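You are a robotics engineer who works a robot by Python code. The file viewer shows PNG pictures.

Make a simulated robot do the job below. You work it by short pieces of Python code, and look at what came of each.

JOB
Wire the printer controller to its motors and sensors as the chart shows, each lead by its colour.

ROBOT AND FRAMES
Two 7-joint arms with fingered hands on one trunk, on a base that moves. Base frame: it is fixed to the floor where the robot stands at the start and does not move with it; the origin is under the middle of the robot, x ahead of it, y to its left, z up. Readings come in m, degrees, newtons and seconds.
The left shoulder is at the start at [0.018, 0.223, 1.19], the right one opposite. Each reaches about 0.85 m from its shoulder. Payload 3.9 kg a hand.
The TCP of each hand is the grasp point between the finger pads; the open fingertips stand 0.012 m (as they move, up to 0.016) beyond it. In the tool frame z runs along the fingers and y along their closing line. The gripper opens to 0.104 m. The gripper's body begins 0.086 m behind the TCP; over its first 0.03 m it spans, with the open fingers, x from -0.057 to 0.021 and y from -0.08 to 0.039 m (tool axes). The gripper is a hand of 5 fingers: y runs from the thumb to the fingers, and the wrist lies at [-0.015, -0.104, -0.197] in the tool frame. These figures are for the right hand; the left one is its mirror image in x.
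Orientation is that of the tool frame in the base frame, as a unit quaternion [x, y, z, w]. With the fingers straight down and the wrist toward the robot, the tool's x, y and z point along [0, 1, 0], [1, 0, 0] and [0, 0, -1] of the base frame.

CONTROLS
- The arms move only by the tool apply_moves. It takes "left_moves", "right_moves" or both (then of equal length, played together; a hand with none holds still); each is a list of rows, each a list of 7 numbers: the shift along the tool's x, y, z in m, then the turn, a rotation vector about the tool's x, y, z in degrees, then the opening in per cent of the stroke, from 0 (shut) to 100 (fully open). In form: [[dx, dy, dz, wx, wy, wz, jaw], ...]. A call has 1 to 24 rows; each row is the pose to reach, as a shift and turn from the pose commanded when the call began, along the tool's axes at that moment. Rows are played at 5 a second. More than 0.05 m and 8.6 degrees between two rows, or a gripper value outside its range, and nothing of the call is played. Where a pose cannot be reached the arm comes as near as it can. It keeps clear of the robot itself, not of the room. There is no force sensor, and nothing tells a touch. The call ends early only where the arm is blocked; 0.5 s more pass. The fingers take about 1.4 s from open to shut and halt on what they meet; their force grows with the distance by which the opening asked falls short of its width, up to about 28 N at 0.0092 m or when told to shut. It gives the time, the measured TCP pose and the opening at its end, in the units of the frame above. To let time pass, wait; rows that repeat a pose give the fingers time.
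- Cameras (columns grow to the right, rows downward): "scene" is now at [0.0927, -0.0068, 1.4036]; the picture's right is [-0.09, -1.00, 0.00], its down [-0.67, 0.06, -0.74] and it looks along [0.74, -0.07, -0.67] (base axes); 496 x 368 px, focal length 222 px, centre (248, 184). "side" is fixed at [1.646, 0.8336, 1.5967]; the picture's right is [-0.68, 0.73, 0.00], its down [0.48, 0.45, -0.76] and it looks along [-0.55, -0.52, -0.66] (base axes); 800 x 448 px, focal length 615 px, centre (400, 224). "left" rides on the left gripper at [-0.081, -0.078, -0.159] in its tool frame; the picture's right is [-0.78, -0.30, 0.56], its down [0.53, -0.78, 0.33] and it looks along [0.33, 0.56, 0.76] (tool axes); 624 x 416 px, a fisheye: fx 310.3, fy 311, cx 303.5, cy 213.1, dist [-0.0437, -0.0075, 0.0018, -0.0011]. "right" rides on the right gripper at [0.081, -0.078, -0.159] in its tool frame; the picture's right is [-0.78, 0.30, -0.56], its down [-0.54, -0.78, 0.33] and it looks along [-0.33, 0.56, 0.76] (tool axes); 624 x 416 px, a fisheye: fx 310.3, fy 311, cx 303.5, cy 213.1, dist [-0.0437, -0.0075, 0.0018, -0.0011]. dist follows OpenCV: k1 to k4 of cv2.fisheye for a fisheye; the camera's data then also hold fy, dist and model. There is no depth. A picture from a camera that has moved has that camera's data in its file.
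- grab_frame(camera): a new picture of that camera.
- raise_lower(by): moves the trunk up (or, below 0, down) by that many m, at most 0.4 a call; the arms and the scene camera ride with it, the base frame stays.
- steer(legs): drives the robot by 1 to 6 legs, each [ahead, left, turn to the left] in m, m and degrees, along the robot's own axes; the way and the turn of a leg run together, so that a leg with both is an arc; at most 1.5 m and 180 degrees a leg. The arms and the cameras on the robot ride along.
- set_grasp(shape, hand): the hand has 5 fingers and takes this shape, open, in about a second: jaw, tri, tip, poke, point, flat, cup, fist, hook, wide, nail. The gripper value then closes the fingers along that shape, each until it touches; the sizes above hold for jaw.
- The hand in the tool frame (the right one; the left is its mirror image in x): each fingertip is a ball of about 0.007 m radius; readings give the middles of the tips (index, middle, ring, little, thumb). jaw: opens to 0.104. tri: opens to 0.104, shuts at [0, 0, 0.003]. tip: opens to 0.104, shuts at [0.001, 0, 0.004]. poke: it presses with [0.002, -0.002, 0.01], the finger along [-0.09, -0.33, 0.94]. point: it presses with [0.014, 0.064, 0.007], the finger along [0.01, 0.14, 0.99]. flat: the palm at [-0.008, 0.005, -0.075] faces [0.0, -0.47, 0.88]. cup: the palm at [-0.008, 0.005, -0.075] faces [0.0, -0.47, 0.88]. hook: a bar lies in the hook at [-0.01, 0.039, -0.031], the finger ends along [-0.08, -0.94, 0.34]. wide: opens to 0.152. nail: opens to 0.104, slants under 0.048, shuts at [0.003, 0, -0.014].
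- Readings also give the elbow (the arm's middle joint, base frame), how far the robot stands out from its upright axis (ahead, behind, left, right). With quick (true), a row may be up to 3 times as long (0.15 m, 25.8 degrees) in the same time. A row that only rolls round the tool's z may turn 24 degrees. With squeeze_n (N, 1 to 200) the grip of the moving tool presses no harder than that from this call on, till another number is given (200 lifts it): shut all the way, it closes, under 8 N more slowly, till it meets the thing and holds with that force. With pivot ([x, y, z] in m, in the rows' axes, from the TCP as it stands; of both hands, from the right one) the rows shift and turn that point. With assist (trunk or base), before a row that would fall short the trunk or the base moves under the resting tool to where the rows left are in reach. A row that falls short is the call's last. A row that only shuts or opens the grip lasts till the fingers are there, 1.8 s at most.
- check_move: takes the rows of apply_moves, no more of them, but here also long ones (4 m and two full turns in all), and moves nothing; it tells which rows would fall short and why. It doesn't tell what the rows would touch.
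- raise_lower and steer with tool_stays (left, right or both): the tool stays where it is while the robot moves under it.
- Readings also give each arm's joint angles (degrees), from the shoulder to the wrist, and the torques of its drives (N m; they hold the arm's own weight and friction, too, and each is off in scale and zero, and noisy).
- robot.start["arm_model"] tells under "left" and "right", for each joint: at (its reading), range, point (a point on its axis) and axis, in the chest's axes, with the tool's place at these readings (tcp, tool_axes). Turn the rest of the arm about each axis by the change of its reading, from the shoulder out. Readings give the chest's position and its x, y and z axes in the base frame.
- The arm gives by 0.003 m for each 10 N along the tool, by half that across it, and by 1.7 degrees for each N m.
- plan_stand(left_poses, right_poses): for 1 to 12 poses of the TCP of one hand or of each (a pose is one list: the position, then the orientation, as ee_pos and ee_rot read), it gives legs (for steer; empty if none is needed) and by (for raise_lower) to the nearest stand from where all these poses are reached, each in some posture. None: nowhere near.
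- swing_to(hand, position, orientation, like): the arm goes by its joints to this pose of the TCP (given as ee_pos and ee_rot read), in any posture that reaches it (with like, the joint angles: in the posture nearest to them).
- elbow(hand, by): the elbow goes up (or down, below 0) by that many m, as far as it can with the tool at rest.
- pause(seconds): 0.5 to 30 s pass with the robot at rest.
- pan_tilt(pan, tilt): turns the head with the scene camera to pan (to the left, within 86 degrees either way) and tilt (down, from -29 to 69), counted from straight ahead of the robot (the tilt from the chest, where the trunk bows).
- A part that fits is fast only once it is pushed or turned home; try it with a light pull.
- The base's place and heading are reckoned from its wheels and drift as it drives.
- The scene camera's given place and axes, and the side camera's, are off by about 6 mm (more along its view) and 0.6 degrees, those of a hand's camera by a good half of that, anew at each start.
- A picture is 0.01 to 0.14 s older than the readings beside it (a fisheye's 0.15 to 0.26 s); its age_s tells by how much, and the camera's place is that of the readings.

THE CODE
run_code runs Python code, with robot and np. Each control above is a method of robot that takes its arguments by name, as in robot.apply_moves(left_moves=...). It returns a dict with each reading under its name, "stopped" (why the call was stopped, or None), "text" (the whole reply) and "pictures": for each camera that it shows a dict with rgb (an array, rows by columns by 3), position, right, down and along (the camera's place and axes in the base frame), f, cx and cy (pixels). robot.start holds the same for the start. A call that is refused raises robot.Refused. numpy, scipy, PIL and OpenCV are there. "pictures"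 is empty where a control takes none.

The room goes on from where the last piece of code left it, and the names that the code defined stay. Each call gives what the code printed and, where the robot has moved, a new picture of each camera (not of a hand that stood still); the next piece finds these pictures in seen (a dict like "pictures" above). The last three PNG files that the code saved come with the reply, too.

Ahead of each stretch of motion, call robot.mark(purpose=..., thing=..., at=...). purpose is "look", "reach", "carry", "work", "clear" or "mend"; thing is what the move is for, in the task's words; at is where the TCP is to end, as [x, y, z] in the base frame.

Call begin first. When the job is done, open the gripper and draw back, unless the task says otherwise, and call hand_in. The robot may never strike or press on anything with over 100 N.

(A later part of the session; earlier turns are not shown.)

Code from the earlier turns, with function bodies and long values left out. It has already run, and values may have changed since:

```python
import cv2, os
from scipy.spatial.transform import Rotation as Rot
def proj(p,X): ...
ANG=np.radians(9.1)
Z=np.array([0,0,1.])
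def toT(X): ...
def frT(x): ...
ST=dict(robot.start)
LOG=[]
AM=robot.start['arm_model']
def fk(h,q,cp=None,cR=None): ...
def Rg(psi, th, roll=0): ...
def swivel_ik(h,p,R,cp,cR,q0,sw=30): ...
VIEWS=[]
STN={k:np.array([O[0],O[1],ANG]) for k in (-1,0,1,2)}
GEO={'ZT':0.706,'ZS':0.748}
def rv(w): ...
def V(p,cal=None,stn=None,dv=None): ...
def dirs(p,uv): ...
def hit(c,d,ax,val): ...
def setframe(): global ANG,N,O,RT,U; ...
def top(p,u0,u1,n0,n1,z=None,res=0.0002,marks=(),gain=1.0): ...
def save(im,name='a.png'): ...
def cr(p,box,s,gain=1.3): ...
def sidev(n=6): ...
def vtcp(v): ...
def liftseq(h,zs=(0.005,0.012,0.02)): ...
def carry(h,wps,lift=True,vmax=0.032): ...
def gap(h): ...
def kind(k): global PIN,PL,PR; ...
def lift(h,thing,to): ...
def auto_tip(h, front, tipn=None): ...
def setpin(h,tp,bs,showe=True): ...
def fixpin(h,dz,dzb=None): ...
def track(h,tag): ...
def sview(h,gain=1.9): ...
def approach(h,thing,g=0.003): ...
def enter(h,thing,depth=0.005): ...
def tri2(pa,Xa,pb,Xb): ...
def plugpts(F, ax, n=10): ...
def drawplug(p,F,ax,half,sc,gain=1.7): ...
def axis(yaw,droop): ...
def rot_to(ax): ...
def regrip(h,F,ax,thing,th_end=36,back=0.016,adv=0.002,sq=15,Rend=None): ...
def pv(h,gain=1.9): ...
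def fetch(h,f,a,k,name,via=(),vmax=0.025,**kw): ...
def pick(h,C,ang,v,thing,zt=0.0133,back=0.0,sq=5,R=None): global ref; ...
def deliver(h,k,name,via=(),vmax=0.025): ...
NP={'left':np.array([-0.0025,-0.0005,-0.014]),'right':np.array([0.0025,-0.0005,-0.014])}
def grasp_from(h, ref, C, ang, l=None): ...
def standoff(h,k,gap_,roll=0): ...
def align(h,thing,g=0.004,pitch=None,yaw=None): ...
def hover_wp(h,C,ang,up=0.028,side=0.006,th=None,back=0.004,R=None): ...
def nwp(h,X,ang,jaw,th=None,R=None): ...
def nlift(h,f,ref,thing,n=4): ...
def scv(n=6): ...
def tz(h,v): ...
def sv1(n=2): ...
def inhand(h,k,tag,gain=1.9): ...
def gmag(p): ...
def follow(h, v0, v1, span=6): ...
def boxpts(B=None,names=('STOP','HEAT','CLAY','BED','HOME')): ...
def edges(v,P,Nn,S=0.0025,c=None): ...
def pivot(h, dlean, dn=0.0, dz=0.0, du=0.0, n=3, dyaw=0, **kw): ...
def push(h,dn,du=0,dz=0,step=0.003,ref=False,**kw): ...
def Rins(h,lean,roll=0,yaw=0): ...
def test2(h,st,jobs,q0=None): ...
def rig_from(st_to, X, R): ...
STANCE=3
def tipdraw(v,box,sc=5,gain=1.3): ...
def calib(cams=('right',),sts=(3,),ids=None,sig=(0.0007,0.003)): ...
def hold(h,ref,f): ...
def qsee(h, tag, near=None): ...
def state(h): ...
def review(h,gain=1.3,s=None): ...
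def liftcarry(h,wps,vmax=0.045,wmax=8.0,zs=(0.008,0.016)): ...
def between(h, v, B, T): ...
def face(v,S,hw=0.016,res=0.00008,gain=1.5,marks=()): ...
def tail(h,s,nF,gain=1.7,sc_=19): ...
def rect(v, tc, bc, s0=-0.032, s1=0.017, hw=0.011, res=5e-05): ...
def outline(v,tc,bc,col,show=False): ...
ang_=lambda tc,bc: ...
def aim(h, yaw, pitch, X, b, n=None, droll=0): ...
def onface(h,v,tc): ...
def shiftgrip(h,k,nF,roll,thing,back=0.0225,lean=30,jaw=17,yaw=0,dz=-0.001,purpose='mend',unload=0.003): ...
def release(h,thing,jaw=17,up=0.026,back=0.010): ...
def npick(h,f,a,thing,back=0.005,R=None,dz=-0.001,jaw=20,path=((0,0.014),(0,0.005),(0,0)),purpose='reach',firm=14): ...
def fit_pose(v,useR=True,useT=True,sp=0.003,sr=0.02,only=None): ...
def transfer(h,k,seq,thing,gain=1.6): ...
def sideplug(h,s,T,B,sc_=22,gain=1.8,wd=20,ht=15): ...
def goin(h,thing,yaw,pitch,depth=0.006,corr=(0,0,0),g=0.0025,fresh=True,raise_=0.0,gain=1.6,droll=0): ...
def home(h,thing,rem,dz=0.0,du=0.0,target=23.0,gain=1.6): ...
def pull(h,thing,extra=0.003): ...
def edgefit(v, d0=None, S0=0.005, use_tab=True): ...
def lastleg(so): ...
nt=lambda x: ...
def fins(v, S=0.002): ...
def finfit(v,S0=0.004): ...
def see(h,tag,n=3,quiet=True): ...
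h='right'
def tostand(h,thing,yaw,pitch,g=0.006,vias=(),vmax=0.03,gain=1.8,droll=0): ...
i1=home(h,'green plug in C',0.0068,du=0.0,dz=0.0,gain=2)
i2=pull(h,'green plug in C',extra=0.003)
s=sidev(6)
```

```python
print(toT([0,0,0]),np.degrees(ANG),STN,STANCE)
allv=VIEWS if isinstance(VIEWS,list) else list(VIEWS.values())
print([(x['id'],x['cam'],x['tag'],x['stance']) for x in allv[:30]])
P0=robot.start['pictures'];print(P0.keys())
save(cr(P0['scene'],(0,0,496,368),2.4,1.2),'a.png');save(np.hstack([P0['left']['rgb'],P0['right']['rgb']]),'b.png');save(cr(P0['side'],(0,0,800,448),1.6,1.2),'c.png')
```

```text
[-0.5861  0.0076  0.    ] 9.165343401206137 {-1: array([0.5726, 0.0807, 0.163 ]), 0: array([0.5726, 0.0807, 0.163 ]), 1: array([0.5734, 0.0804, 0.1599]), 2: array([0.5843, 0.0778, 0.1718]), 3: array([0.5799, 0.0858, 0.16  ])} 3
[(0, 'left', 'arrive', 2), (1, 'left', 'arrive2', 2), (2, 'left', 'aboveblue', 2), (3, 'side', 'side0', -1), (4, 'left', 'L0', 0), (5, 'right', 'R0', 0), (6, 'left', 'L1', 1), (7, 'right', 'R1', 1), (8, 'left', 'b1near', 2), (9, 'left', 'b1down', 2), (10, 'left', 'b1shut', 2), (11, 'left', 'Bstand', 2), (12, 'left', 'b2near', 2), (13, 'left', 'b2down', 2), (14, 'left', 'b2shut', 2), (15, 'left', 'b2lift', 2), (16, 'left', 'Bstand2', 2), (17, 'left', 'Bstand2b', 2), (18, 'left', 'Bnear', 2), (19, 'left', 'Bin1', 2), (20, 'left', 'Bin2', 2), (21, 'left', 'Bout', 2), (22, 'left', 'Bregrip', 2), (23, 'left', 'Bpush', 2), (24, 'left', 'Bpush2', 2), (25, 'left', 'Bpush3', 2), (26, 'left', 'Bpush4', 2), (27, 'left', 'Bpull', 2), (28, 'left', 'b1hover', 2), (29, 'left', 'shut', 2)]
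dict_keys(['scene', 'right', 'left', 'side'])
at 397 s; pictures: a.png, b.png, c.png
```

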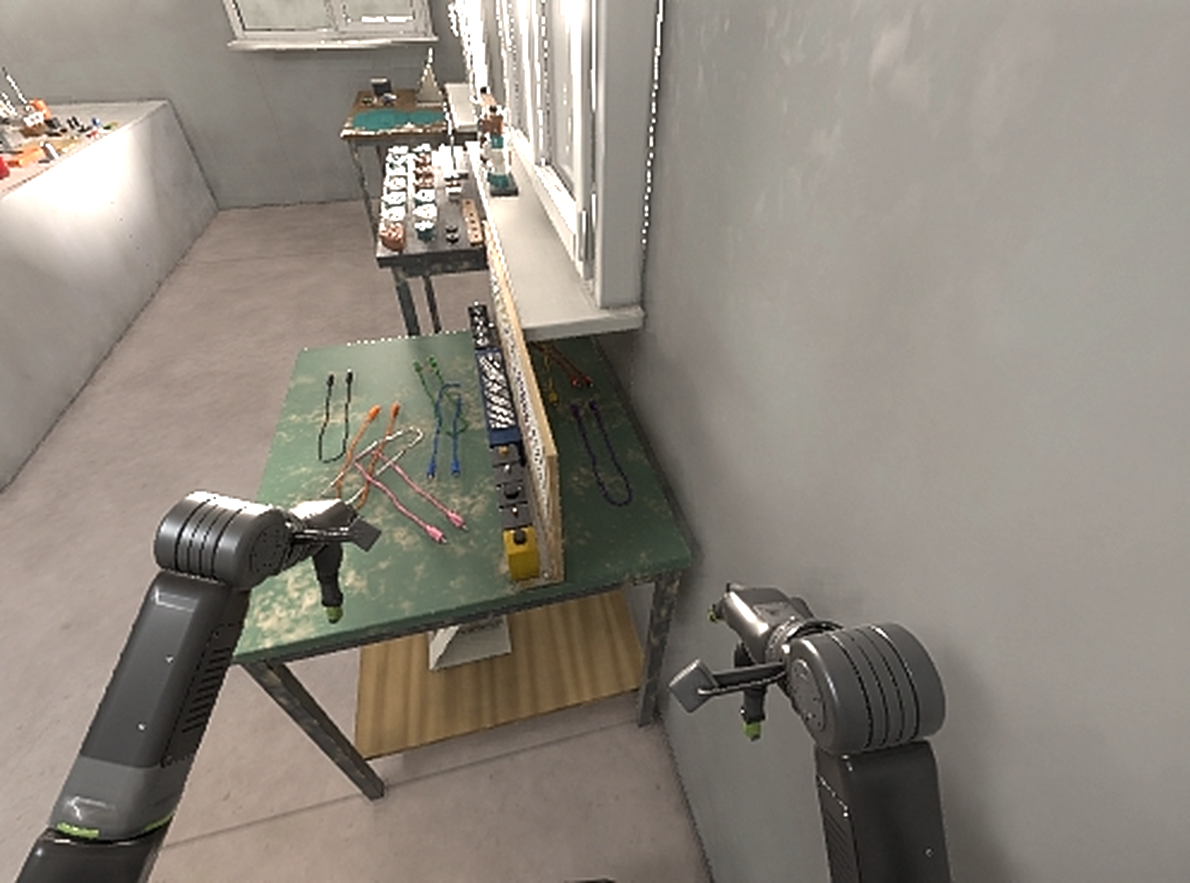

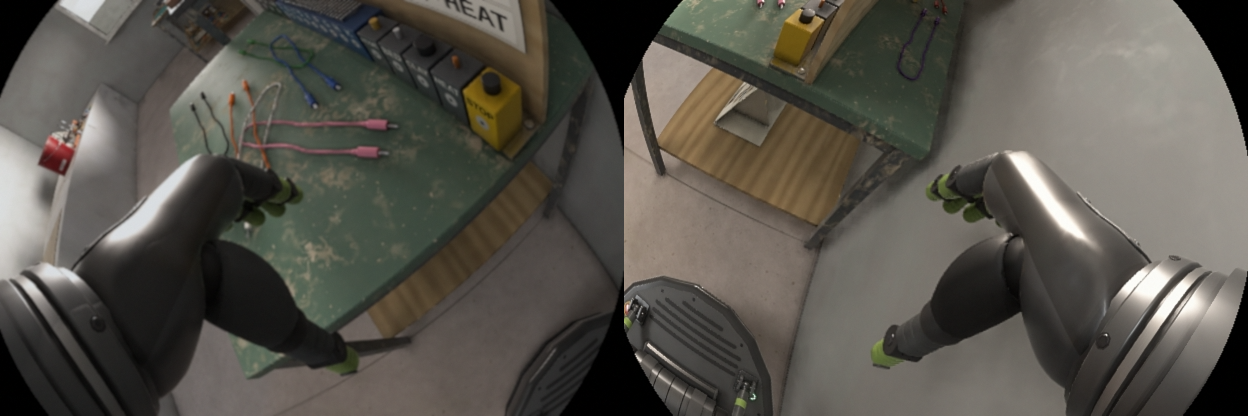

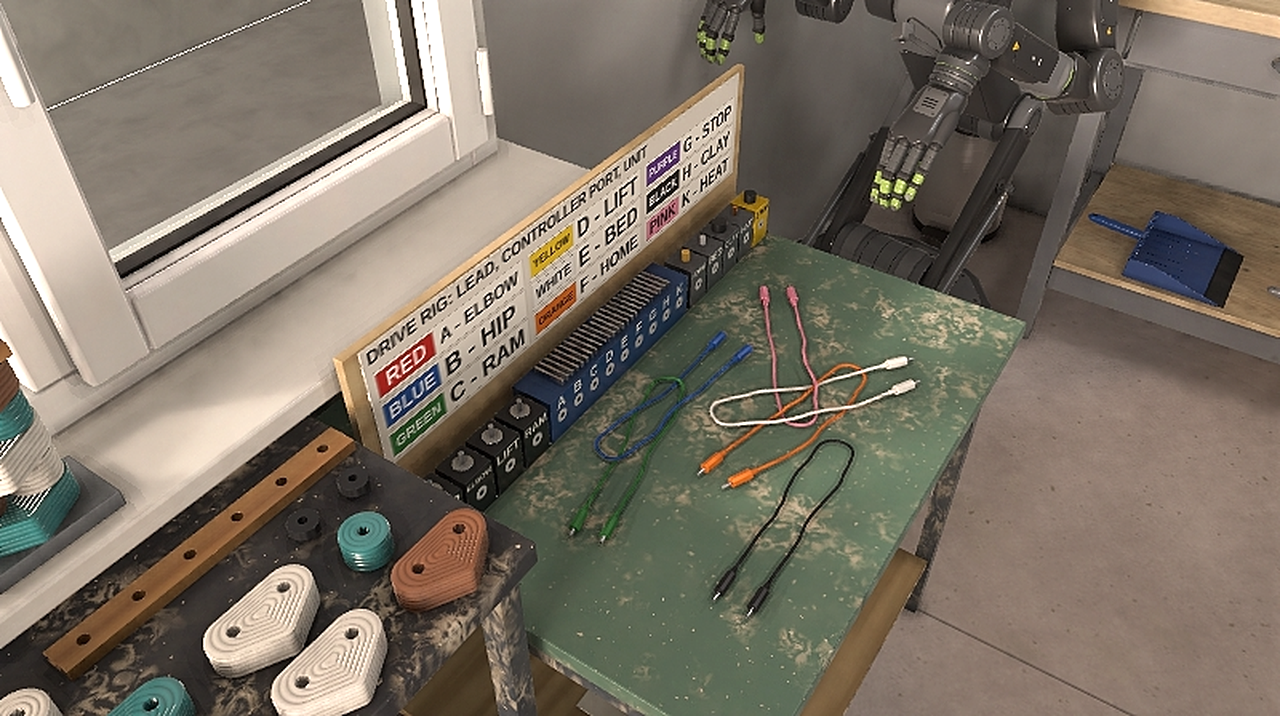

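```python
sc0=dict(P0['scene']);sc0.update(cam='scene',stance=0,id=-7)
save(top(sc0,-0.06,0.76,-0.32,0.0,res=0.0006,gain=2.2),'a.png')
print([(x['id'],x['cam'],x['tag'],x['stance'],V(x)['position'].round(2)) for x in allv if x['stance'] in(0,1)])
save(np.vstack([top(VIEWS[i],-0.06,0.76,-0.32,0.0,res=0.0006,gain=2.2) for i in(5,7)]),'b.png')
save(cr(P0['scene'],(205,125,295,235),9,2.0),'c.png')
print({k:v for k,v in ST.items() if 'torque' not in k})
```

```text
0.9996]]\nhead pan, tilt: [-4.9, 40.7]', 'time_s': 397.0, 'left_ee_pos': [1.5657, 0.8341, 0.8341], 'left_ee_rot': [0.528, 0.83, -0.097, 0.15], 'left_gripper_width': 0.0223, 'left_shape': 'nail', 'left_fingertips': [[-0.0017, 0.018, -0.0136], [0.0093, -0.0042, -0.0471], [0.0243, -0.0068, -0.055], [0.0375, -0.0085, -0.0625], [-0.0017, -0.0192, -0.0156]], 'left_joint angles': [9.7, 7.0, 6.2, 143.9, -24.2, -115.1, 61.4], 'left_elbow': [1.3286, 1.012, 0.7707], 'right_ee_pos': [1.0193, 0.1671, 0.73], 'right_ee_rot': [-0.661, 0.689, -0.296, 0.011], 'right_gripper_width': 0.0054, 'right_shape': 'nail', 'right_fingertips': [[0.003, 0.0098, -0.0129], [-0.0081, -0.002, -0.0579], [-0.0261, -0.0041, -0.0662], [-0.0368, -0.0068, -0.0699], [0.0005, -0.0112, -0.0146]], 'right_joint angles': [33.3, 38.0, -7.7, 80.5, 15.7, -96.2, 134.8], 'right_elbow': [0.8572, 0.4993, 0.8707], 'trunk travel left (down, up)': [-0.215, 0.177], 'robot x, y, heading': [1.0734, 0.9029, -51.0], 'stands out': [0.56, 0.409, 0.399, 0.557], 'chest position': [1.0751, 0.9026, 1.0983], 'chest axes': [[0.6276, -0.7702, -0.1139], [0.7753, 0.6316, 0.0015], [0.0708, -0.0893, 0.9935]], 'head pan, tilt': [-38.0, 42.0], 'pictures': {'scene': {'position': array([ 0.0927, -0.0068,  1.4036]), 'right': array([-0.0862, -0.9963,  0.0031]), 'down': array([-0.671 ,  0.0558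, -0.7394]), 'along': array([ 0.7364, -0.0658, -0.6733]), 'f': 221.8, 'cx': 248.0, 'cy': 184.0, 'age_s': 0.046, 'rgb': array([[[155, 148, 138],
        [156, 149, 140],
        [155, 150, 140],
        ...,
        [139, 135, 128],
        [139, 134, 128],
        [141, 135, 130]],

       [[154, 147, 138],
        [156, 150, 141],
        [155, 149, 140],
        ...,
        [140, 135, 128],
        [138, 133, 127],
        [139, 133, 129]],

       [[152, 144, 135],
        [154, 147, 138],
        [153, 147, 138],
        ...,
        [140, 135, 128],
        [139, 134, 128],
        [139, 132, 128]],

       ...,

       [[151, 141, 131],
        [153, 142, 133],
        [151, 141, 132],
        ...,
        [110, 107, 102],
        [111, 107, 102],
        [109, 105, 101]],

       [[154, 143, 134],
        [152, 142, 132],
        [152, 142, 133],
        ...,
        [110, 106, 101],
        [110, 105, 101],
        [109, 104, 100]],

       [[152, 143, 133],
        [151, 141, 132],
        [150, 139, 131],
        ...,
        [110, 106, 102],
        [111, 107, 102],
        [111, 106, 102]]], shape=(368, 496, 3), dtype=uint8)}, 'right': {'position': array([ 0.2453, -0.0946,  1.0286]), 'right': array([ 0.2949, -0.7758,  0.5577]), 'down': array([-0.7766, -0.5347, -0.3332]), 'along': array([ 0.5568, -0.3349, -0.7602]), 'f': 310.3, 'cx': 303.5, 'cy': 213.1, 'fy': 311.0, 'dist': array([-0.0437, -0.0075,  0.0018, -0.0011]), 'model': 'fisheye', 'age_s': 0.232, 'rgb': array([[[0, 0, 0],
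        [0, 0, 0],
        [0, 0, 0],
        ...,
        [0, 0, 0],
        [0, 0, 0],
        [0, 0, 1]],

       [[0, 0, 0],
        [0, 0, 0],
        [1, 0, 0],
        ...,
        [0, 0, 0],
        [1, 1, 1],
        [0, 0, 0]],

       [[1, 1, 1],
        [0, 0, 0],
        [0, 0, 0],
        ...,
        [0, 0, 0],
        [0, 0, 0],
        [0, 0, 0]],

       ...,

       [[0, 2, 1],
        [0, 0, 0],
        [0, 0, 0],
        ...,
        [0, 0, 0],
        [0, 0, 0],
        [0, 0, 0]],

       [[0, 0, 0],
        [1, 1, 1],
        [0, 1, 0],
        ...,
        [0, 0, 0],
        [0, 0, 0],
        [0, 0, 0]],

       [[0, 0, 1],
        [1, 1, 1],
        [0, 1, 0],
        ...,
        [1, 1, 1],
        [0, 0, 0],
        [0, 0, 0]]], shape=(416, 624, 3), dtype=uint8)}, 'left': {'position': array([0.4102, 0.1777, 1.0101]), 'right': array([-0.2954, -0.7769, -0.5561]), 'down': array([-0.7766,  0.5343, -0.3337]), 'along': array([ 0.5564,  0.3333, -0.7611]), 'f': 310.3, 'cx': 303.5, 'cy': 213.1, 'fy': 311.0, 'dist': array([-0.0437, -0.0075,  0.0018, -0.0011]), 'model': 'fisheye', 'age_s': 0.207, 'rgb': array([[[1, 2, 0],
        [1, 1, 0],
        [1, 0, 0],
        ...,
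        [0, 1, 0],
        [0, 0, 0],
        [0, 0, 0]],

       [[0, 0, 0],
        [0, 0, 0],
        [0, 0, 0],
        ...,
        [0, 1, 1],
        [0, 0, 0],
        [0, 0, 0]],

       [[1, 0, 1],
        [0, 0, 0],
        [0, 0, 0],
        ...,
        [0, 0, 0],
        [0, 0, 0],
        [0, 0, 0]],

       ...,

       [[0, 0, 0],
        [1, 1, 1],
        [0, 0, 0],
        ...,
        [0, 0, 0],
        [0, 0, 0],
        [0, 1, 0]],

       [[0, 0, 0],
        [1, 1, 1],
        [0, 1, 0],
        ...,
        [1, 1, 1],
        [0, 0, 0],
        [0, 1, 0]],

       [[1, 0, 0],
        [0, 0, 0],
        [0, 1, 1],
        ...,
        [0, 0, 0],
        [0, 0, 0],
        [1, 0, 0]]], shape=(416, 624, 3), dtype=uint8)}, 'side': {'position': array([1.646 , 0.8336, 1.5967]), 'right': array([-0.6845,  0.729 ,  0.    ]), 'down': array([ 0.4778,  0.4485, -0.7554]), 'along': array([-0.5507, -0.517 , -0.6553]), 'f': 615.4, 'cx': 400.0, 'cy': 224.0, 'age_s': 0.079, 'rgb': array([[[125, 115, 106],
        [123, 115, 105],
        [122, 115, 105],
        ...,
        [166, 141, 110],
        [162, 137, 106],
        [159, 134, 103]],

       [[120, 111, 101],
        [122, 114, 104],
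        [123, 116, 106],
        ...,
        [169, 144, 113],
        [167, 142, 111],
        [167, 142, 112]],

       [[163, 154, 146],
        [118, 110, 101],
        [124, 117, 106],
        ...,
        [162, 137, 105],
        [164, 139, 108],
        [164, 138, 107]],

       ...,

       [[189, 170, 153],
        [157, 138, 120],
        [171, 153, 134],
        ...,
        [116,  98,  88],
        [117, 100,  90],
        [121, 104,  96]],

       [[164, 147, 131],
        [166, 148, 131],
        [194, 175, 157],
        ...,
        [115,  98,  88],
        [117,  99,  90],
        [119, 101,  92]],

       [[140, 124, 109],
        [175, 157, 141],
        [208, 188, 170],
        ...,
        [116,  99,  89],
        [118, 100,  91],
        [119, 101,  92]]], shape=(448, 800, 3), dtype=uint8)}}, 'arm_model': {'left': {'at': [19.1, 23.36, -9.35, 109.84, 18.37, -85.77, 16.01], 'range': [[-66.0, 170.0], [-23.0, 147.0], [-147.0, 147.0], [2.0, 144.0], [-164.0, 164.0], [-115.0, 115.0], [-172.0, 172.0]], 'point': [[0.0403, 0.1528, 0.0007], [0.0403, 0.2223, 0.0008], [0.0698, 0.2613, -0.0845], [0.1577, 0.3494, -0.2782], [0.2468, 0.3292, -0.2404], [0.4103, 0.2726, -0.1293], [0.4446, 0.2726, -0.1723]], 'axis': [[0.0, -1.0, -0.0006], [0.9451, -0.0002, 0.3269], [-0.3001, -0.3971, 0.8673], [-0.0257, -0.9056, -0.4234], [-0.7951, 0.2752, -0.5404], [-0.2153, -0.9611, -0.1727], [-0.624, -0.0007, 0.7814]], 'slides': [False, False, False, False, False, False, False], 'tcp': [0.5202, 0.2578, -0.3235], 'tool_axes': [[-0.0002, 1.0, 0.0007], [0.9996, 0.0002, 0.0281], [0.0281, 0.0007, -0.9996]]}, 'right': {'at': [-5.26, 0.17, -8.51, 143.31, -5.85, -99.66, 5.28], 'range': [[-66.0, 170.0], [-23.0, 147.0], [-147.0, 147.0], [2.0, 144.0], [-164.0, 164.0], [-115.0, 115.0], [-172.0, 172.0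]], 'point': [[0.0403, -0.1543, 0.0005], [0.0403, -0.2238, 0.0005], [0.0313, -0.224, -0.0974], [0.0299, -0.2216, -0.3276], [0.1087, -0.2105, -0.2689], [0.2448, -0.1919, -0.116], [0.2792, -0.1919, -0.1589]], 'axis': [[0.0, -1.0, -0.0006], [-0.9958, -0.0001, 0.0919], [-0.0919, -0.0023, -0.9958], [0.1476, -0.989, -0.0114], [0.6622, 0.0903, 0.7439], [0.072, -0.9958, 0.0568], [0.6242, 0.0005, -0.7812]], 'slides': [False, False, False, False, False, False, False], 'tcp': [0.3548, -0.1768, -0.3102], 'tool_axes': [[-0.0001, 1.0, 0.0006], [0.9996, 0.0001, 0.0284], [0.0284, 0.0006, -0.9996]]}}, 'cut short': 'leg 2', 'taken': '', "left joints allow a turn about the tool's z of": [0.0, -10.0], 'left hand out of reach, approached as far as the arm can': 'row 10 (row 10: joint 4, 6 at its end (1 is at the shoulder); short by 0.012 m and 4.0 degrees)', "right joints allow a turn about the tool's z of": [110.0, -360.0]}
at 397 s; pictures: a.png, b.png, c.png
```

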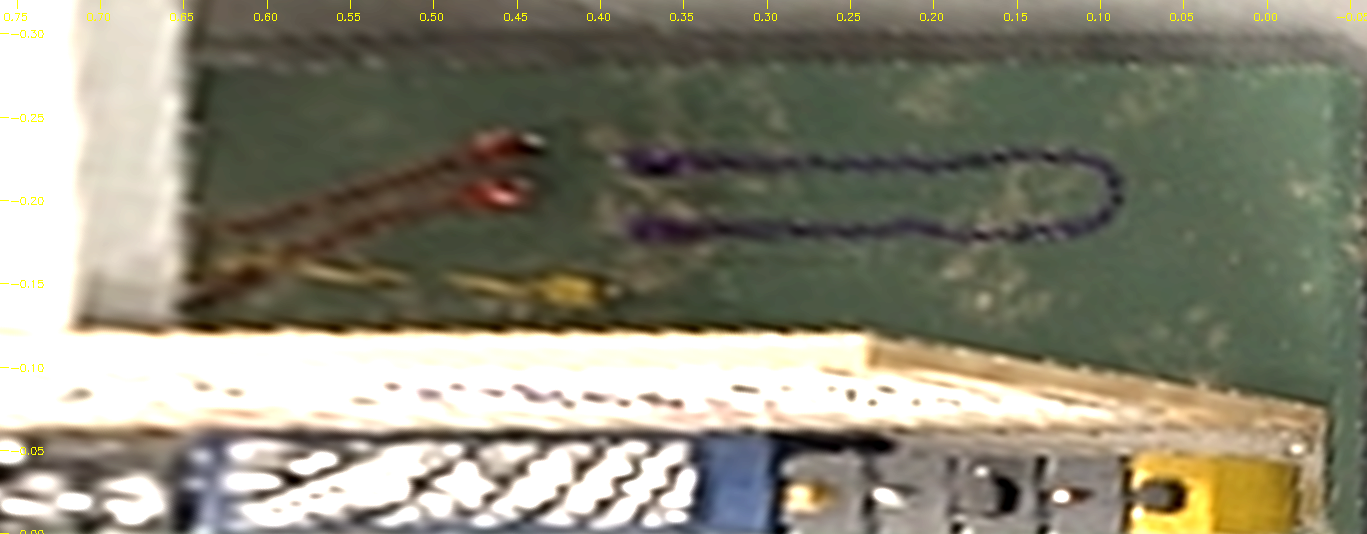

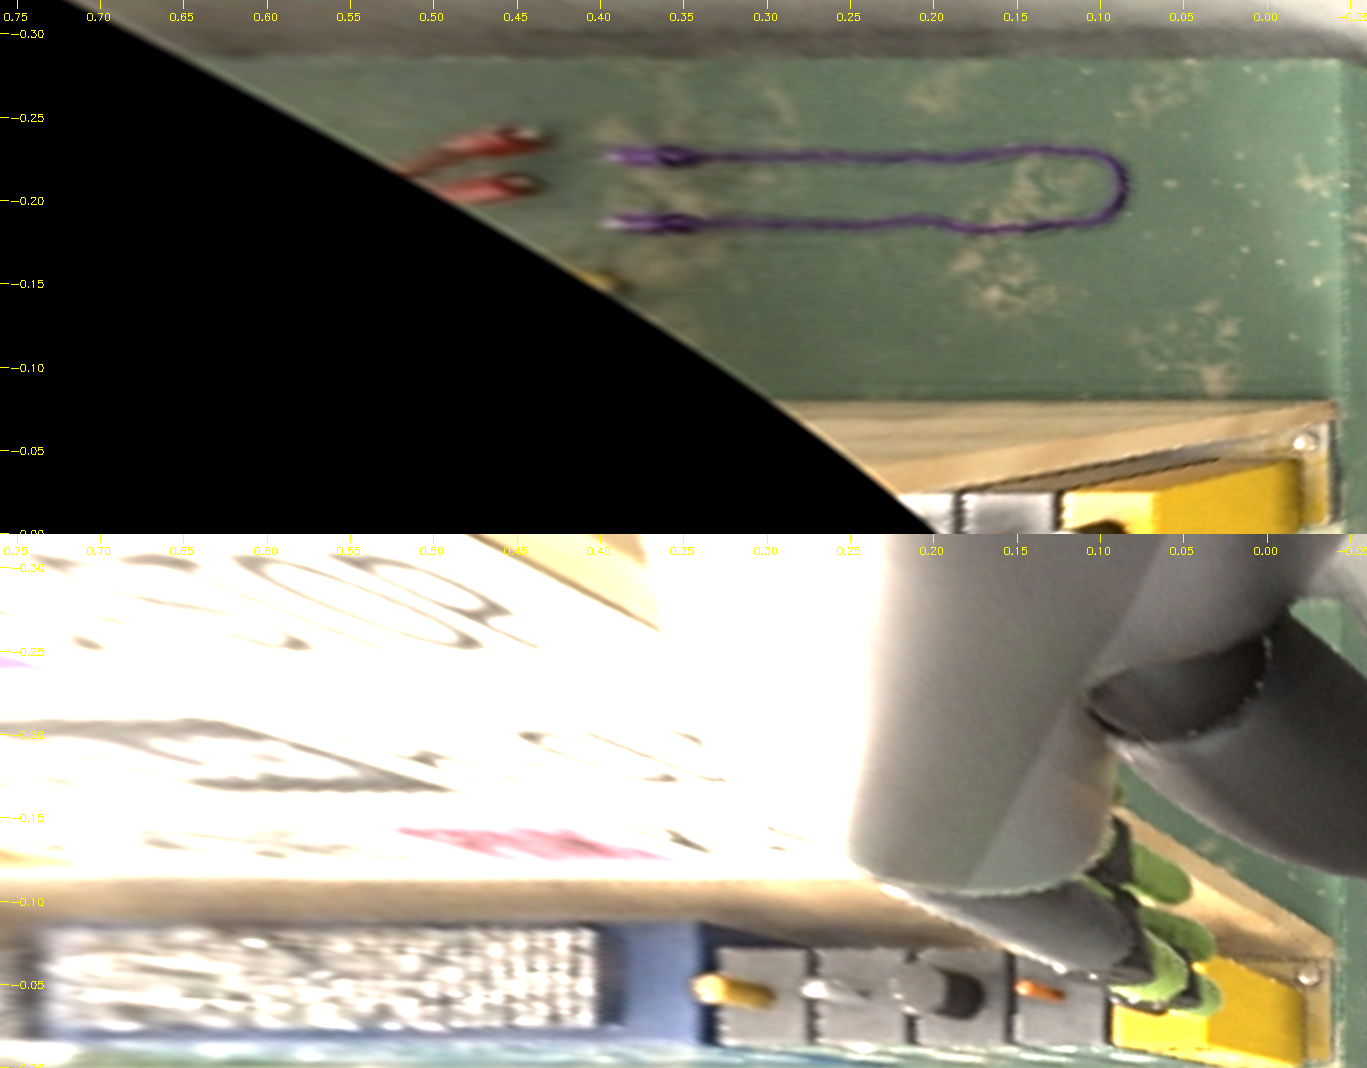

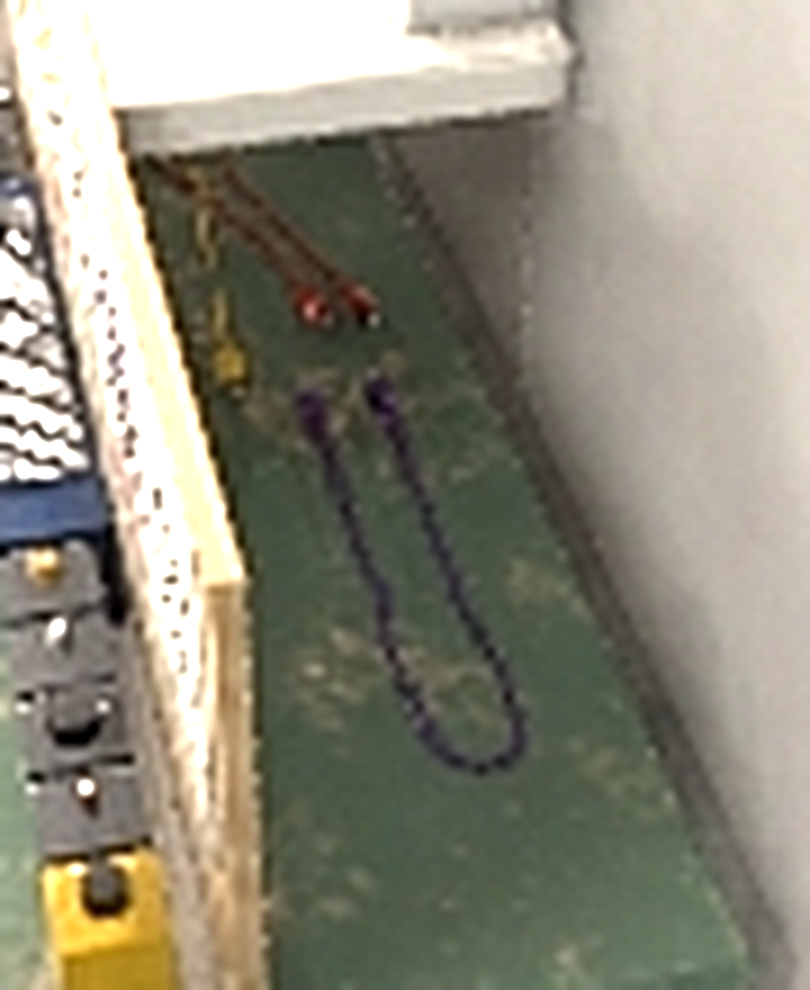

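```python
print(robot.start['stands out'],robot.start['chest position'],robot.start['trunk travel left (down, up)'])
def seg(a,b,r0,r1,n): return [np.r_[np.array(a)*(1-t)+np.array(b)*t,r0*(1-t)+r1*t] for t in np.linspace(0,1,n)]
def handsph(o=0.006):
    S_=[]
    S_+=seg((0.003,0.011+o,-0.014),(0.004,0.027+o,-0.026),.0075,.009,2)+seg((0.004,0.042+o/2,-0.05),(0.004,0.025,-0.09),.010,.014,3)
    for x,dz in((-0.014,0),(-0.031,-0.003),(-0.046,-0.008)): S_+=seg((x,0.012,-0.040+dz),(x,0.035,-0.052+dz),.009,.010,2)+[np.r_[x,0.025,-0.085+dz,.012]]
    S_+=seg((0.002,-0.012-o,-0.015),(0.002,-0.035-o,-0.018),.008,.009,2)+seg((0.003,-0.044-o/2,-0.045),(0,-0.048,-0.105),.011,.02,3)
    S_+=seg((-0.017,-0.012,-0.103),(-0.015,-0.085,-0.172),.04,.036,4)
    S_+=seg((0.087,-0.086,-0.170),(0.03,-0.09,-0.18),.024,.01,3)
    return np.array(S_)
HS=handsph()
def spheres(h,q,cp=None,cR=None,hs=None):
    p,R,pts=fk(h,q,cp,cR);hs=(HS if hs is None else hs).copy()
    if h=='left': hs[:,0]*=-1
    A=np.array(seg(pts[1],pts[3],.065,.055,6)+seg(pts[3],pts[5],.052,.043,7)[1:-1]+[np.r_[pts[5],.05]])
    X=np.r_[A,np.c_[p+hs[:,:3]@R.T,hs[:,3]]];X[:,:3]=toT(X[:,:3]);return X
def drawsph(s,X,sc_=2,box=(0,0,800,448)):
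    im=cr(s,box,sc_,1.5).copy();c=V(s)
    for x in X:
        q=(proj(c,x[:3])+.5-box[:2])*sc_;cv2.circle(im,(int(q[0]),int(q[1])),int(x[3]*c['f']/((x[:3]-c['position'])@c['along'])*sc_),(255,0,0),1)
    return im
s=sidev(2);save(drawsph(s,spheres('right',ST['right_joint angles'],hs=handsph(0)),3,(340,110,790,300)),'a.png')
sc=scv(2);save(drawsph(sc,spheres('right',ST['right_joint angles'],hs=handsph(0))[3:],5,(230,100,420,300)),'b.png')
q0=robot.start['left_joint angles'];s0=dict(P0['side']);s0.update(cam='side',stance=-1,id=-5);sv_=STANCE;STANCE=0;setframe()
cp0=np.array(robot.start['chest position']);cR0=np.array(robot.start['chest axes']).T
X0=np.r_[spheres('left',q0,cp0,cR0),spheres('right',robot.start['right_joint angles'],cp0,cR0)];STANCE=sv_;setframe()
save(drawsph(sc0,X0[(X0[:,:3]-V(sc0)['position'])@V(sc0)['along']>0.2],2.4,(0,150,496,368)),'c.png')
```

```text
[0.565, 0.365, 0.419, 0.277] [-0.0219, 0.0007, 1.1894] [-0.305, 0.087]
at 397 s; pictures: a.png, b.png, c.png
```

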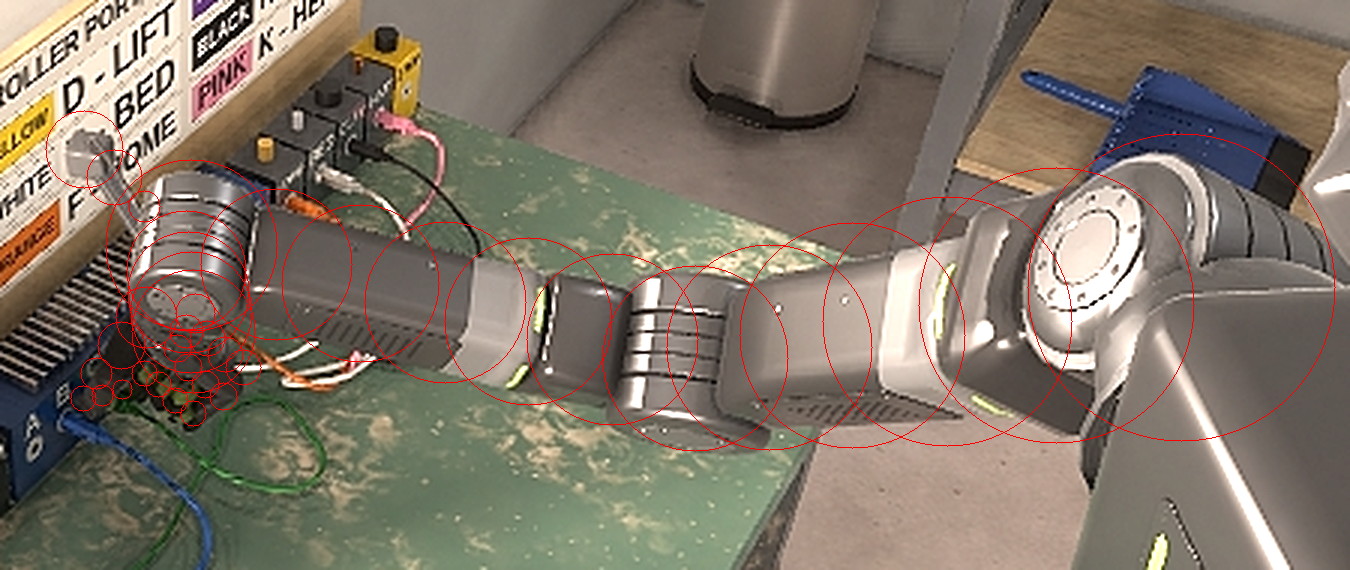

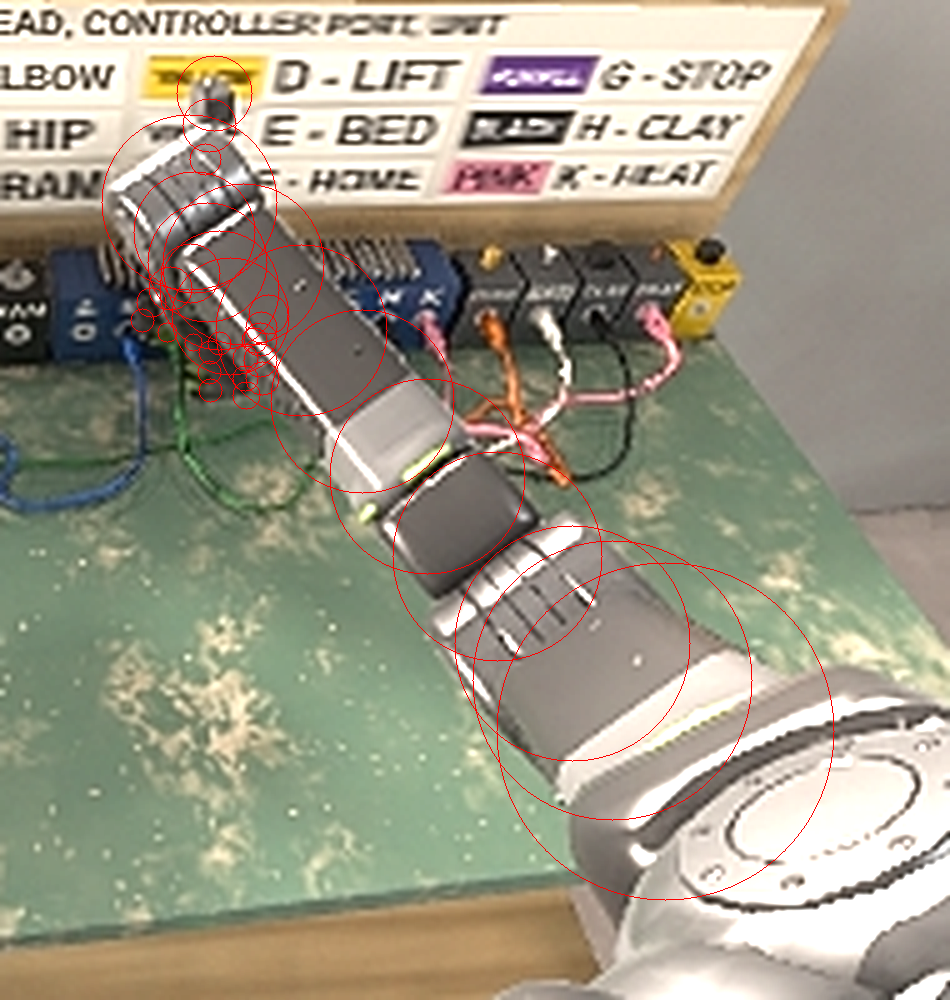

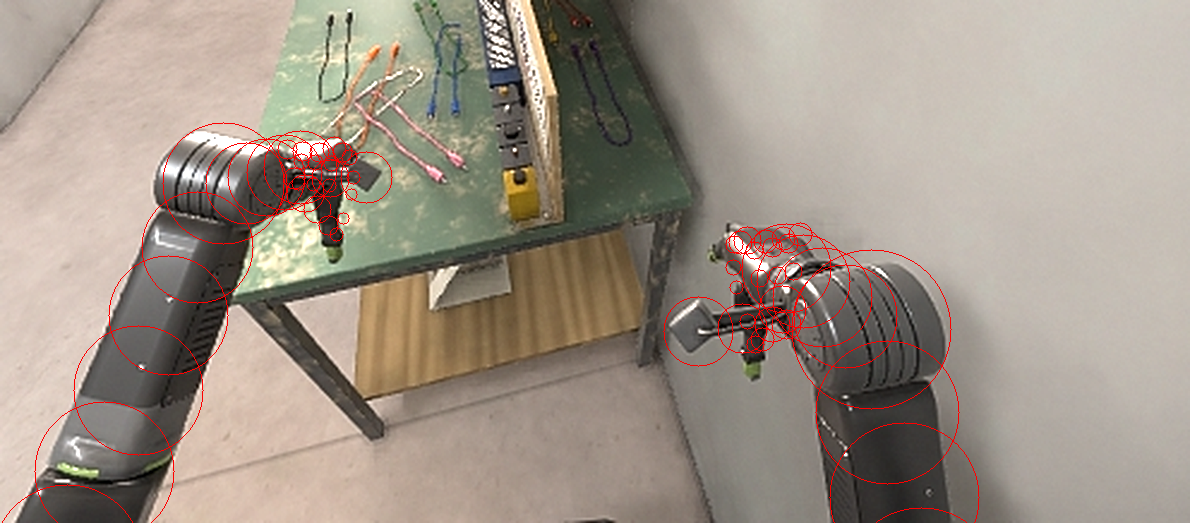

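```python
OBS={'table':([-0.042,-0.28,0.66],[0.755,0.417,0.6988]),'wall':([-2,-0.6,0],[3,-0.293,3]),'board':([-0.036,-0.078,0.69],[0.753,-0.062,0.976]),'sill':([0.298,-0.3,0.92],[2,-0.087,0.955]),
     'frame':([0.33,-0.3,0.95],[2,-0.21,2.2]),'boxes':([-0.025,-0.047,0.69],[0.74,0.0,0.80]),'neigh':([0.775,-0.28,0.85],[1.6,0.185,0.93])}
NAMES=['ua%d'%i for i in range(6)]+['fa%d'%i for i in range(5)]+['wrist']+['idx']*5+['fing']*9+['thumb']*5+['palm']*4+['cam']*3
def sdist(X,k):
    lo,hi=map(np.array,OBS[k]);d=np.maximum(lo-X[:,:3],X[:,:3]-hi);return np.linalg.norm(np.maximum(d,0),axis=1)+np.minimum(d.max(1),0)-X[:,3]
TIPS=[12,13,26,27]
def clear(X,skip_tips=True):
    out={}
    for k in OBS:
        d=sdist(X,k)
        if k=='table' and skip_tips: d[TIPS]=1;d[12:31]+=0.02
        i=d.argmin();out[k]=(round(float(d[i]),3),NAMES[i])
    return out
b_=ST['robot x, y, heading'];Rz0=Rot.from_rotvec([0,0,np.radians(b_[2])]).as_matrix();CH1=(Rz0.T@(np.array(ST['chest position'])-[b_[0],b_[1],0]),Rz0.T@np.array(ST['chest axes']).T)
CH0=(np.array(robot.start['chest position']),np.array(robot.start['chest axes']).T);print(CH0,CH1)
def chest2(u,n,hd,z):
    t=(z-CH0[0][2])/(CH1[0][2]-CH0[0][2]);a=np.radians(hd)+ANG;Rz=Rot.from_rotvec([0,0,a]).as_matrix()
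    w=Rot.from_matrix(CH1[1]@CH0[1].T).as_rotvec()
    return frT([u,n,0])+Rz@(CH0[0]+t*(CH1[0]-CH0[0])),Rz@rv(w*t)@CH0[1]
print([ (l[0],l[1].get('chest position'),l[1].get('chest axes',[[0]*3])[0][2]) for l in LOG if l[0]!='move'][:12])
zs=[(l[1]['chest position'][2],l[1]['chest axes'][0][2]) for l in LOG if 'chest position' in l[1]];print(sorted(set((round(a,2),round(b,2)) for a,b in zs)))
def evalpose(st,X,R,sw,q0=(60,20,0,40,0,-40,60),h='right'):
    cp,cR=chest2(*st);q,e,er,pts=swivel_ik(h,frT(X)-R@NP[h],R,cp,cR,q0,sw);S_=spheres(h,q,cp,cR);c=clear(S_);return min(v[0] for v in c.values()),c,q,e,er,toT(pts[3]),toT(pts[5])
zg=GEO['ZT']+0.006
import itertools,time
t0=time.time()
for nm,X,psis,ths in(('red in',(0.462,-0.204,zg),(-85,-70,-55,-45),(-30,-40,-50)),('yel',(0.418,-0.147,zg),(-45,-30,60,75,90),(-50,-35,35,45,55))):
    res=[]
    for psi,th in itertools.product(psis,ths):
        if psi*th<0: continue
        for st in((-0.35,0.06,15,1.098),):
            for sw in(0,25):
                m,c,q,e,er,el,wr=evalpose(st,X,Rg(psi,th),sw);res.append((m,psi,th,sw,round(e,3),q.round(0).tolist(),{k:v for k,v in c.items() if v[0]<0.03},el.round(2).tolist(),wr.round(2).tolist()))
    print(nm)
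    for r_ in sorted(res,key=lambda t:-t[0]+t[4]*5)[:6]: print(' ',r_)
print(time.time()-t0)
```

```text
(array([-0.0219,  0.0007,  1.1894]), array([[ 0.9996,  0.    ,  0.0283],
       [ 0.    ,  1.    ,  0.0006],
       [-0.0283, -0.0006,  0.9996]])) (array([0.0013, 0.0011, 1.0983]), array([[ 0.9935, -0.0029,  0.114 ],
       [ 0.003 ,  1.    , -0.0012],
       [-0.1139,  0.0015,  0.9935]]))
[('steer1', [0.0373, 0.1007, 1.1906], -0.0287), ('nail', [0.0369, 0.0992, 1.1888], -0.0283), ('steer2', [0.5453, 0.8333, 1.1899], -0.0284), ('', [0.5433, 0.8326, 1.1891], -0.0283), ('', [0.5433, 0.8327, 1.1891], -0.0283), ('', [0.5356, 0.8108, 1.1], -0.112), ('', [0.5355, 0.8098, 1.0986], -0.1126), ('', [0.5352, 0.8091, 1.0984], -0.1128), ('steer', [1.0757, 0.9047, 1.0983], -0.1129), ('head', [1.0754, 0.904, 1.0972], -0.1127)]
[(1.1, -0.11), (1.19, -0.03)]
red in
  (0.012, -70, -30, 25, np.float64(0.0), [62.0, 17.0, -16.0, 23.0, -17.0, -48.0, 105.0], {'table': (0.022, 'fing'), 'wall': (0.023, 'fing'), 'board': (0.015, 'wrist'), 'sill': (0.012, 'fa4')}, [0.03, -0.16, 0.93], [0.33, -0.14, 0.85])
  (0.012, -70, -40, 0, np.float64(0.0), [53.0, 12.0, 11.0, 35.0, -36.0, -41.0, 102.0], {'table': (0.012, 'fing'), 'wall': (0.023, 'fing'), 'board': (0.013, 'ua4'), 'sill': (0.017, 'cam')}, [0.01, -0.15, 0.89], [0.3, -0.15, 0.83])
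  (0.012, -70, -40, 25, np.float64(0.0), [54.0, 19.0, -13.0, 35.0, -20.0, -44.0, 112.0], {'table': (0.012, 'fing'), 'wall': (0.023, 'fing'), 'board': (0.023, 'wrist'), 'sill': (0.017, 'cam')}, [0.01, -0.18, 0.9], [0.3, -0.15, 0.83])
  (0.009, -70, -30, 0, np.float64(0.0), [62.0, 13.0, 8.0, 23.0, -37.0, -46.0, 98.0], {'table': (0.022, 'fing'), 'wall': (0.023, 'fing'), 'board': (0.009, 'ua4'), 'sill': (0.012, 'fa4')}, [0.03, -0.14, 0.93], [0.33, -0.14, 0.85])
  (0.009, -55, -30, 0, np.float64(0.0), [57.0, 15.0, 12.0, 33.0, -20.0, -41.0, 71.0], {'table': (0.022, 'fing'), 'wall': (0.009, 'fing'), 'board': (0.023, 'ua4'), 'sill': (0.014, 'cam')}, [0.02, -0.16, 0.91], [0.31, -0.18, 0.85])
  (0.009, -55, -30, 25, np.float64(0.0), [57.0, 21.0, -12.0, 33.0, -4.0, -42.0, 82.0], {'table': (0.022, 'fing'), 'wall': (0.009, 'fing'), 'sill': (0.014, 'cam')}, [0.02, -0.19, 0.91], [0.31, -0.18, 0.85])
yel
  (0.015, -30, -35, 0, np.float64(0.0), [43.0, 13.0, 17.0, 54.0, 14.0, -45.0, 31.0], {'table': (0.017, 'fing'), 'board': (0.02, 'cam'), 'sill': (0.015, 'cam')}, [-0.03, -0.17, 0.85], [0.27, -0.2, 0.84])
  (0.015, -30, -35, 25, np.float64(0.0), [42.0, 24.0, -5.0, 54.0, 24.0, -41.0, 47.0], {'table': (0.017, 'fing'), 'wall': (0.018, 'ua5'), 'board': (0.02, 'cam'), 'sill': (0.015, 'cam')}, [-0.03, -0.22, 0.86], [0.27, -0.2, 0.84])
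  (0.008, 75, 45, 0, np.float64(0.0), [46.0, 15.0, 17.0, 50.0, -137.0, 51.0, 66.0], {'wall': (0.026, 'wrist'), 'board': (0.008, 'idx'), 'sill': (0.026, 'wrist')}, [-0.02, -0.18, 0.86], [0.28, -0.22, 0.85])
  (0.008, 75, 45, 25, np.float64(0.0), [45.0, 25.0, -5.0, 50.0, -121.0, 43.0, 76.0], {'wall': (0.014, 'ua5'), 'board': (0.008, 'idx'), 'sill': (0.026, 'wrist')}, [-0.02, -0.22, 0.87], [0.28, -0.22, 0.85])
  (0.006, 60, 35, 0, np.float64(0.0), [48.0, 14.0, 15.0, 50.0, 27.0, -51.0, -86.0], {'board': (0.009, 'idx'), 'sill': (0.006, 'wrist')}, [-0.01, -0.17, 0.87], [0.29, -0.19, 0.86])
  (0.006, 60, 35, 25, np.float64(0.0), [47.0, 24.0, -8.0, 50.0, 41.0, -45.0, -74.0], {'wall': (0.024, 'ua5'), 'board': (0.009, 'idx'), 'sill': (0.006, 'wrist')}, [-0.01, -0.21, 0.88], [0.29, -0.19, 0.86])
11.796192407608032
at 397 s; pictures: none, as the robot has not moved
```

```python
def swivel(h,q,cp=None,cR=None):
    s_=1 if h=='left' else -1;a,b,pts=fk(h,q,cp,cR);ax=pts[5]-pts[1];ax/=np.linalg.norm(ax);dn=-Z+ax*ax[2];dn/=np.linalg.norm(dn);e=pts[3]-pts[1];return np.degrees(np.arctan2(e@(s_*np.cross(ax,dn)),e@dn))
def track(h,q,seq,cp=None,cR=None,W=np.ones(7),sub=3):
    # min-norm tracking of a list of poses
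    q=np.array(q,float);out=[];rg=np.array(AM[h]['range'])
    for p,R,*_ in seq:
        p0,R0_,_=fk(h,q,cp,cR);w=Rot.from_matrix(R@R0_.T).as_rotvec()
        for t in np.linspace(0,1,sub+1)[1:].tolist()+[1]:
            a,b,pts=fk(h,q,cp,cR);J=np.zeros((6,7))
            for i in range(7):
                a2,b2,_=fk(h,q+np.eye(7)[i]*0.05,cp,cR);J[:3,i]=(a2-a)/0.05;J[3:,i]=Rot.from_matrix(b2@b.T).as_rotvec()/0.05*0.3
            e=np.r_[p0+(p-p0)*t-a,Rot.from_matrix(rv(w*t)@R0_@b.T).as_rotvec()*0.3];Jw=J*W
            q=np.clip(q+W*(Jw.T@np.linalg.solve(Jw@Jw.T+1e-9*np.eye(6),e)),rg[:,0],rg[:,1])
        out.append(q.copy())
    return out
L=[l[1] for l in LOG if 'right_joint angles' in l[1] and 'chest position' in l[1]];prev=None;rows=[]
for r_ in L[-75:]:
    q=np.array(r_['right_joint angles']);cp=np.array(r_['chest position']);cR=np.array(r_['chest axes']).T
    if prev is not None and np.abs(q-prev).max()>6:
        p,R,_=fk('right',q,cp,cR);p0,R0_,_=fk('right',prev,cp,cR);w=Rot.from_matrix(R@R0_.T).as_rotvec()
        qq=track('right',prev,[(p0+(p-p0)*t,rv(w*t)@R0_) for t in np.linspace(0,1,7)[1:]],cp,cR,sub=2)[-1]
        print(r_['time_s'],q.round(0),'sw',round(swivel('right',q,cp,cR)),'pred',round(swivel('right',qq,cp,cR)),'from',round(swivel('right',prev,cp,cR)))
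    prev=q
cs=V(s)
for nm,px,z in(('bench leg foot',(648,226),0),('bin base front',(600,152),0),('wall-floor',(512,143),0),('corner',(563,108),0),('shelf edge1',(660,166),0.2),('shelf edge2',(799,207),0.2)):
    print(nm,hit(cs,dirs(s,np.array([px],float)),2,z).round(2))
save(cr(s,(480,0,800,300),3,1.5),'a.png')
```

```text
287.1 [ 31.  21.  50.  77. -26. -69.  81.] sw -6 pred -6 from -9
298.8 [  1.  22.  37. 103.  59. -83. -10.] sw 24 pred 35 from -3
305.8 [ 31.  14.  40.  88. -17. -90.  90.] sw -6 pred -14 from 24
315.1 [-22.  15.   3. 139.   9. -64.  50.] sw 24 pred 11 from -6
316.0 [-23.  15.   3. 134.  11. -58.  48.] sw 26 pred 26 from 24
322.3 [ 18.  39.  44.  67.  -5. -70.  84.] sw 20 pred 22 from 26
323.9 [ 23.  42.  40.  60.  -6. -71.  83.] sw 19 pred 19 from 20
336.1 [-16.  26.  20. 124.  44. -62.  26.] sw 41 pred 41 from 18
342.6 [ 22.  21.  23.  83. -38. -82.  99.] sw 14 pred -7 from 39
351.1 [  3.  24.  28. 122.  31. -81.  39.] sw 25 pred 35 from 13
354.0 [ 20.  30.  -5.  96.  73. -86. -22.] sw 35 pred 35 from 25
359.7 [  19.   18.   -5.  136.   12. -101.   62.] sw 19 pred 16 from 35
363.6 [  31.    2.   -2.   97.   -9. -103.  136.] sw 3 pred -15 from 19
365.3 [ 47.   8.  -7.  68.   2. -93. 136.] sw 11 pred 4 from 3
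376.2 [ 19.  52. -29. 110.  20. -58.  88.] sw 65 pred 54 from 10
384.8 [ 12.  52. -30. 115.  14. -55.  92.] sw 67 pred 66 from 64
392.4 [ 29.  38.  -6.  86.  15. -97. 136.] sw 40 pred 38 from 65
bench leg foot [[-0.86  0.36 -0.  ]]
bin base front [[-1.24  0.03  0.  ]]
wall-floor [[-1.09 -0.34  0.  ]]
corner [[-1.52 -0.26  0.  ]]
shelf edge1 [[-0.98  0.32  0.2 ]]
shelf edge2 [[-1.   0.8  0.2]]
at 397 s; pictures: a.png
```

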